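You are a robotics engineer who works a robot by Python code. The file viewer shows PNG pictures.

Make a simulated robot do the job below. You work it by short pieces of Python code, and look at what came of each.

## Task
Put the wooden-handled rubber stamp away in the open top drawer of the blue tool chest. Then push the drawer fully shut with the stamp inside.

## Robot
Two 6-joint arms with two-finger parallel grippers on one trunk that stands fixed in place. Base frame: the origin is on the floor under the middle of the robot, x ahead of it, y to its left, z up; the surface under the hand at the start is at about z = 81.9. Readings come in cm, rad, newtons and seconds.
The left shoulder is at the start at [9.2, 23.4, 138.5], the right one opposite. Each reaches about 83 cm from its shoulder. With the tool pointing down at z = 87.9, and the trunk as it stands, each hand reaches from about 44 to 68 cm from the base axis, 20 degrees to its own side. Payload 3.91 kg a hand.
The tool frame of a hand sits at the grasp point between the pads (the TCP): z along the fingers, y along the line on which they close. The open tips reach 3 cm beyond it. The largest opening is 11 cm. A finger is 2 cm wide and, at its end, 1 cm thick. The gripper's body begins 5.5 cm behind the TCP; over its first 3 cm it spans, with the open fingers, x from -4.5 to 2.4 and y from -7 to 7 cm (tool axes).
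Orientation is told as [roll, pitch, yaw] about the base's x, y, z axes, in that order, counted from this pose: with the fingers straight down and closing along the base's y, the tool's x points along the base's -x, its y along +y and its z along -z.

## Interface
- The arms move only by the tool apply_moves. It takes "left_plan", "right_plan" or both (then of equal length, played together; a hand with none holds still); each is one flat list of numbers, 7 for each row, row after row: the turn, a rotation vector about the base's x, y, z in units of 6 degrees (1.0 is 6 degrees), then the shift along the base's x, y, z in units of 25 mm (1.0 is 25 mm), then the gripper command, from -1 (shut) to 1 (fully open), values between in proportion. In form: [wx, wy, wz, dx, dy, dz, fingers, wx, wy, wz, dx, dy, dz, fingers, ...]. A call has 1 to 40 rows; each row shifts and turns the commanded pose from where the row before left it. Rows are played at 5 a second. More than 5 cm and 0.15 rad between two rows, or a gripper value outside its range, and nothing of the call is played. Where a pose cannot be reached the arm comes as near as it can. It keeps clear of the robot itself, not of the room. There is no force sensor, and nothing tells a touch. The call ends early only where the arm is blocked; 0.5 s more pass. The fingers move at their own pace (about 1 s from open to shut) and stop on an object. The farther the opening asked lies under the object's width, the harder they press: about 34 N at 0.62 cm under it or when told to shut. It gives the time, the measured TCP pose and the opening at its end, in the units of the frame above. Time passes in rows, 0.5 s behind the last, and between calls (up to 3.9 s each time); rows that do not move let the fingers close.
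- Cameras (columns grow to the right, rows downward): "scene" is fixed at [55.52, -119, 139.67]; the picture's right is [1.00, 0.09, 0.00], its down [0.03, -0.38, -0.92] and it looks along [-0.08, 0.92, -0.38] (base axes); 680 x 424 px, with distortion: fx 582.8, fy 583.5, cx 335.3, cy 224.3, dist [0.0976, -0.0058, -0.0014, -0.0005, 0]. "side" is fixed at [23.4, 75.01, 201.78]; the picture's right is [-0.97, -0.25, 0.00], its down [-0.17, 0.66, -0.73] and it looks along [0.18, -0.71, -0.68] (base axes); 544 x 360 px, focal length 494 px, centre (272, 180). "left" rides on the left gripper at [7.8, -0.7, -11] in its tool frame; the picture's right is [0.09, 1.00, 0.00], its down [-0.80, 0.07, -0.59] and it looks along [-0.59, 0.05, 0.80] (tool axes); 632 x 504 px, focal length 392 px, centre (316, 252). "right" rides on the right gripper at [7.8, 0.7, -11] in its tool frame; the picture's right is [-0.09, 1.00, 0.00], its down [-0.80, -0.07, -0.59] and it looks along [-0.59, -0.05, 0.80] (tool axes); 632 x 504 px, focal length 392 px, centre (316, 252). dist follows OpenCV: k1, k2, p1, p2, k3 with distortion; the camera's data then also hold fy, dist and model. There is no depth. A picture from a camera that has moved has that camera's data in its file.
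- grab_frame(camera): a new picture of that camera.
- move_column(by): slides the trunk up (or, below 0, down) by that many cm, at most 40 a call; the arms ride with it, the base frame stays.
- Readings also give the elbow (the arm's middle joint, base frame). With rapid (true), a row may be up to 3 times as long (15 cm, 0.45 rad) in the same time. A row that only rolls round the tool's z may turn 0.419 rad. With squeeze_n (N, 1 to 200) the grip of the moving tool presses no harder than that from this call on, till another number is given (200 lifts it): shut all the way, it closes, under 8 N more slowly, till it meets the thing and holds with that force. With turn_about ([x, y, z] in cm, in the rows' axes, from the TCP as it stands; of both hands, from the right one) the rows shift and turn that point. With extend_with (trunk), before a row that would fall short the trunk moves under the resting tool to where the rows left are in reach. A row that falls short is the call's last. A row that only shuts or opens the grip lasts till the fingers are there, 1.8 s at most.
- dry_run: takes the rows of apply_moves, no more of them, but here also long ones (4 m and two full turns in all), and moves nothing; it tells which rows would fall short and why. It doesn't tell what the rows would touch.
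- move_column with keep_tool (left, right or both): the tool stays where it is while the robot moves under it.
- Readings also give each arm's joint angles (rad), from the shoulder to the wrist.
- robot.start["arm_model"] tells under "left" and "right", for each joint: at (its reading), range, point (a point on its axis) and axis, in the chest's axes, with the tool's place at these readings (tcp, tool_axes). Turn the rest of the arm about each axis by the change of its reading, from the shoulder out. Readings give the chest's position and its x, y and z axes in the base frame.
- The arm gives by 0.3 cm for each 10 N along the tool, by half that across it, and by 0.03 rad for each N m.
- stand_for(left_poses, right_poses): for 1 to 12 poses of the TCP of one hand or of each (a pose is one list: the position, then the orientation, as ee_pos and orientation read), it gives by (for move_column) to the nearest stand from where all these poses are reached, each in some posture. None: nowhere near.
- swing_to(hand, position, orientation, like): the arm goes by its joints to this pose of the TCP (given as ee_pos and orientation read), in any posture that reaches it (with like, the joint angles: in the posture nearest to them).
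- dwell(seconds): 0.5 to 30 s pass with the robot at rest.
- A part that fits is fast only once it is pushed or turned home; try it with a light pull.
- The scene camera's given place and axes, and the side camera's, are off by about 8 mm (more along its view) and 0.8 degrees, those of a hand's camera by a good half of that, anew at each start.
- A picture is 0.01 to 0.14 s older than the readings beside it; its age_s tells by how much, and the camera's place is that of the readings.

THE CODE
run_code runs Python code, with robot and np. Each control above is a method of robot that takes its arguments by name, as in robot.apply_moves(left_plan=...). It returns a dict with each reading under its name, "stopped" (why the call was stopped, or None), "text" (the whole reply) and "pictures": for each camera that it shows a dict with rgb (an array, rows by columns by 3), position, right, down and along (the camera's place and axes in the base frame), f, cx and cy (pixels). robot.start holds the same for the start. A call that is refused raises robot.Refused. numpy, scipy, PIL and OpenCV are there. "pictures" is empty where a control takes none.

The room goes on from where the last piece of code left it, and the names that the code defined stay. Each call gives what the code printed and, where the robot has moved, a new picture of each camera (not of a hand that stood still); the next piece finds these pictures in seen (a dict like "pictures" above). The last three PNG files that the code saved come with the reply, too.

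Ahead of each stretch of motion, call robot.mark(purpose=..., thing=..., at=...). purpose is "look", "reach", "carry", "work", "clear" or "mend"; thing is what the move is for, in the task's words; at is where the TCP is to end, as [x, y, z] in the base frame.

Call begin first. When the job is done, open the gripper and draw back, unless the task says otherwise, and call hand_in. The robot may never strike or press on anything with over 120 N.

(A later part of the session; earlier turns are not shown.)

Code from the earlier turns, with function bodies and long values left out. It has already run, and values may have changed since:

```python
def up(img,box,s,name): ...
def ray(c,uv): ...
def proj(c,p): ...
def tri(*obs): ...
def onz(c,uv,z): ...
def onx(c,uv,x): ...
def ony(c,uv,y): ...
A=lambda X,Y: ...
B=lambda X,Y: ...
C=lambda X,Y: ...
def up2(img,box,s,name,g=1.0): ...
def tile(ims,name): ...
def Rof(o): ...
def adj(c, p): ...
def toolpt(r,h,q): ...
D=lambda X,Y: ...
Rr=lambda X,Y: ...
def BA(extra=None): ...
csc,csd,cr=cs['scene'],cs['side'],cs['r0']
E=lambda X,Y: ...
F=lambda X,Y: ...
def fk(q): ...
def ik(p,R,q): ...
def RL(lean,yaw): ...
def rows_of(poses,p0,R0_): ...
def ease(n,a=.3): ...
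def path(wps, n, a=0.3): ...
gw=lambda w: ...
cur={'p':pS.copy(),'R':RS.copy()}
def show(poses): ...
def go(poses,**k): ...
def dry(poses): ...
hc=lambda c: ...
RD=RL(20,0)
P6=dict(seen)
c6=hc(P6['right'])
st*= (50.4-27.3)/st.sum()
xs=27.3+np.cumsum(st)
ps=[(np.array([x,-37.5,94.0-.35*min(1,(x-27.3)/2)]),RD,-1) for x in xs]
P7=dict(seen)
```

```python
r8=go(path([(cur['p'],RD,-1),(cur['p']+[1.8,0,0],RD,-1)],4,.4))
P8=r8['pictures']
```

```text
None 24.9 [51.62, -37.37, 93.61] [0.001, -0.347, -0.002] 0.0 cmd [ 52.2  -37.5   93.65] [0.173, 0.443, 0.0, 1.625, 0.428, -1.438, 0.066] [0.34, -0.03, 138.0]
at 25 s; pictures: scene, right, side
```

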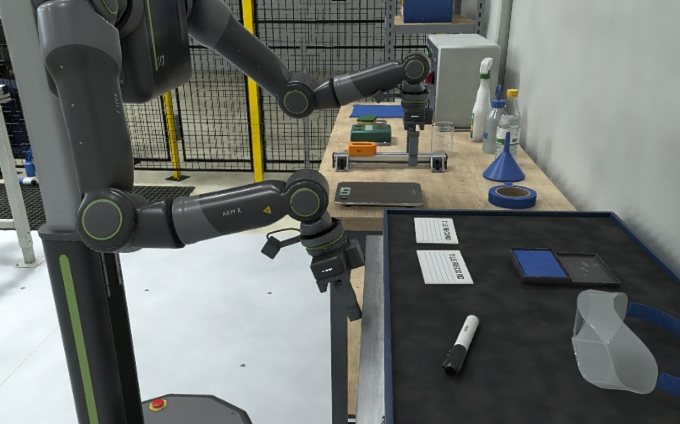

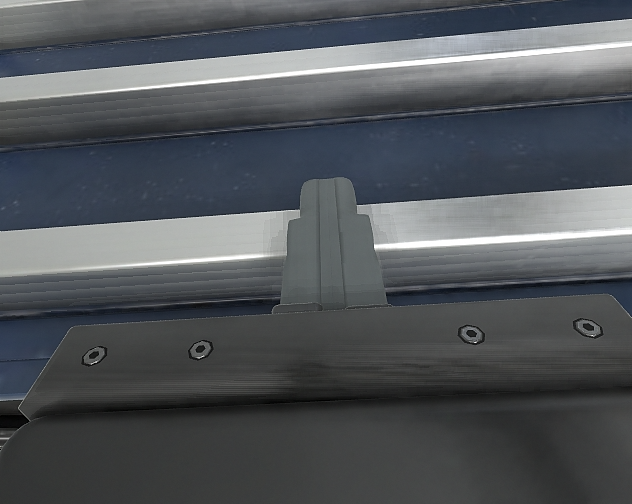

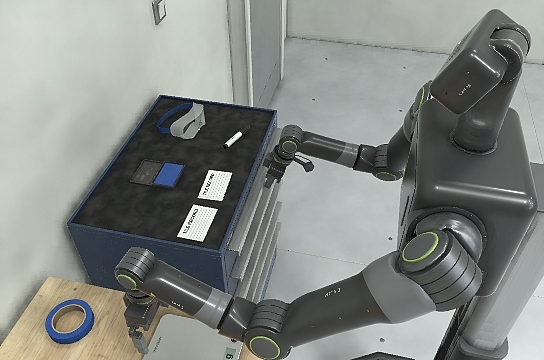

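```python
pE=np.array([40,-39,101.0])
robot.mark(purpose='clear',thing='top drawer of the blue tool chest',at=[float(x) for x in pE])
r9=go(path([(cur['p'],RD,-1),([48.5,-37.7,94.6],RD,-.8),(pE,RD,1)],8,.35)+[(pE,RD,1)])
P9=r9['pictures']
def edge(img):
    g=np.asarray(img).astype(float).mean(2)
    out=[]
    for rows in ((240,250),(375,390)):
        pr_=g[rows[0]:rows[1],355:372].mean(0);out.append(pr_.round(0))
    return out
for P in (P7,P9): print(edge(P['scene']['rgb'])[0])
tile([up2(P7['side']['rgb'],(205,220,275,300),8,None,.6),up2(robot.grab_frame(camera='side')['pictures']['side']['rgb'],(205,220,275,300),8,None,.6)],'a.png')
```

```text
None 27.3 [39.76, -38.97, 101.1] [-0.001, -0.354, -0.003] 11.0 cmd [ 40. -39. 101.] [-0.127, 0.744, 0.0, 2.129, 0.654, -1.522, 0.34] [0.48, -0.16, 137.98]
[ 49.  49.  49.  49.  49.  49.  50.  50.  50.  48.  62.  93. 102. 102.
 103. 105. 107.]
Traceback (most recent call last):
  File "code20", line 12, in <module>
    for P in (P7,P9): print(edge(P['scene']['rgb'])[0])
                                 ~^^^^^^^^^
KeyError: 'scene'
at 27 s; pictures: scene, right, side
```

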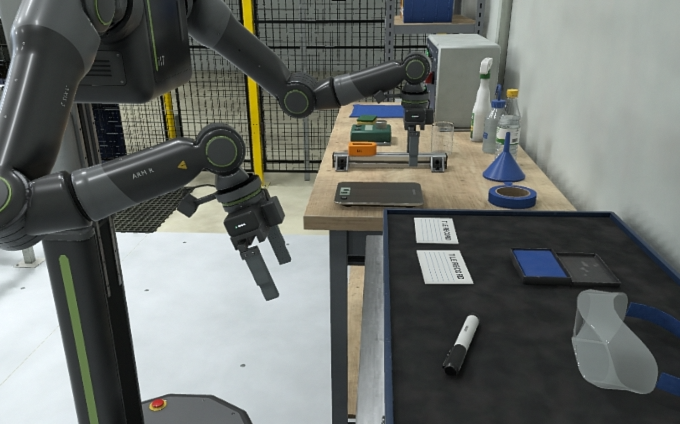

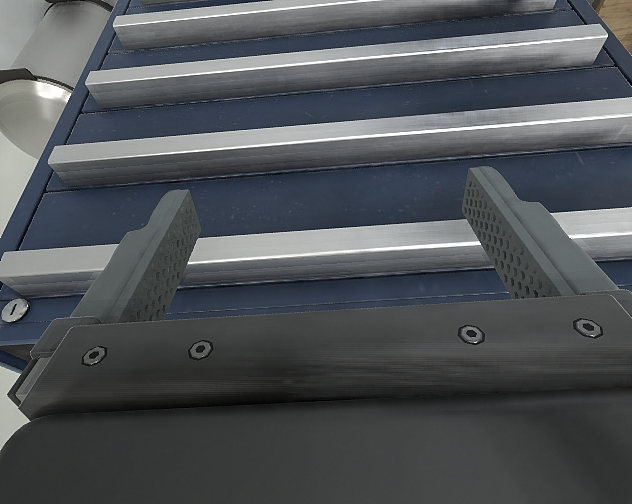

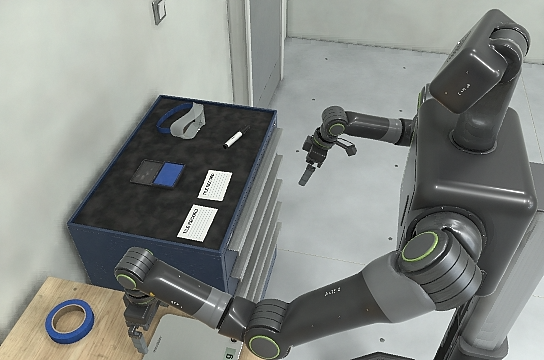

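```python
P9=dict(seen)
for P in (P7,P9): print(edge(P['scene']['rgb'])[0])
tile([up2(P9['side']['rgb'],(205,220,275,300),8,None,.6),up2(P9['right']['rgb'],(0,120,180,360),3,None,.6)],'a.png')
```

```text
[ 49.  49.  49.  49.  49.  49.  50.  50.  50.  48.  62.  93. 102. 102.
 103. 105. 107.]
[ 49.  48.  48.  48.  48.  49.  49.  48.  49.  48.  62.  94. 103. 103.
 104. 106. 108.]
at 27 s; pictures: a.png
```

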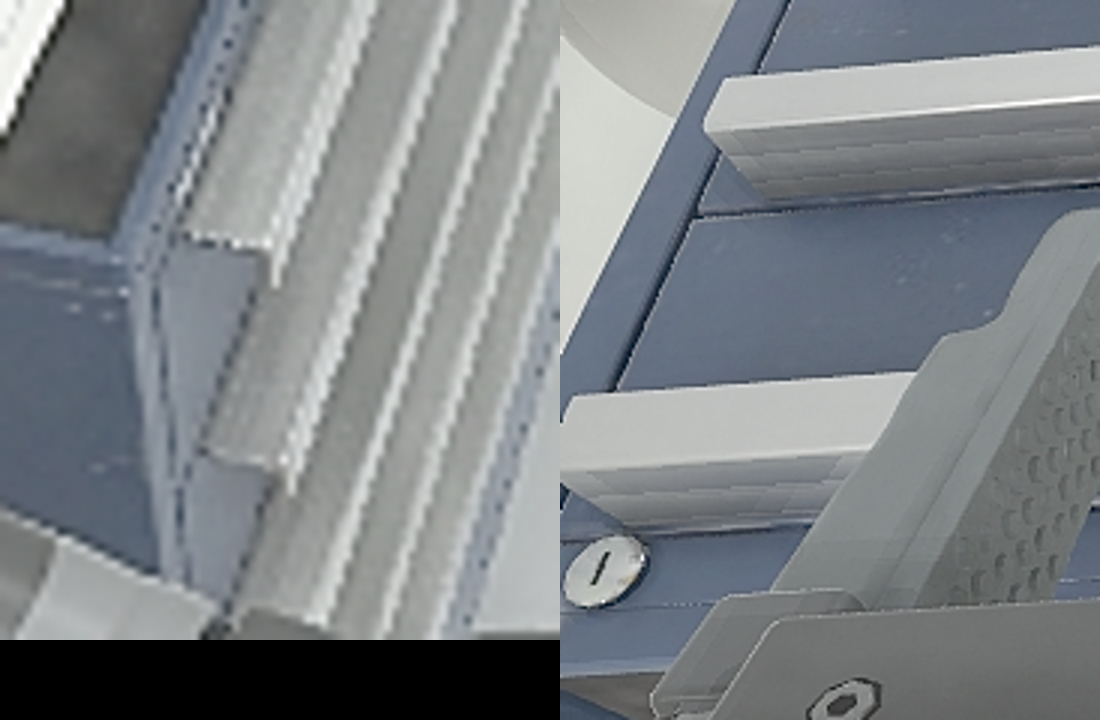

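Request:
hand_in()

```text
Handed in.
```

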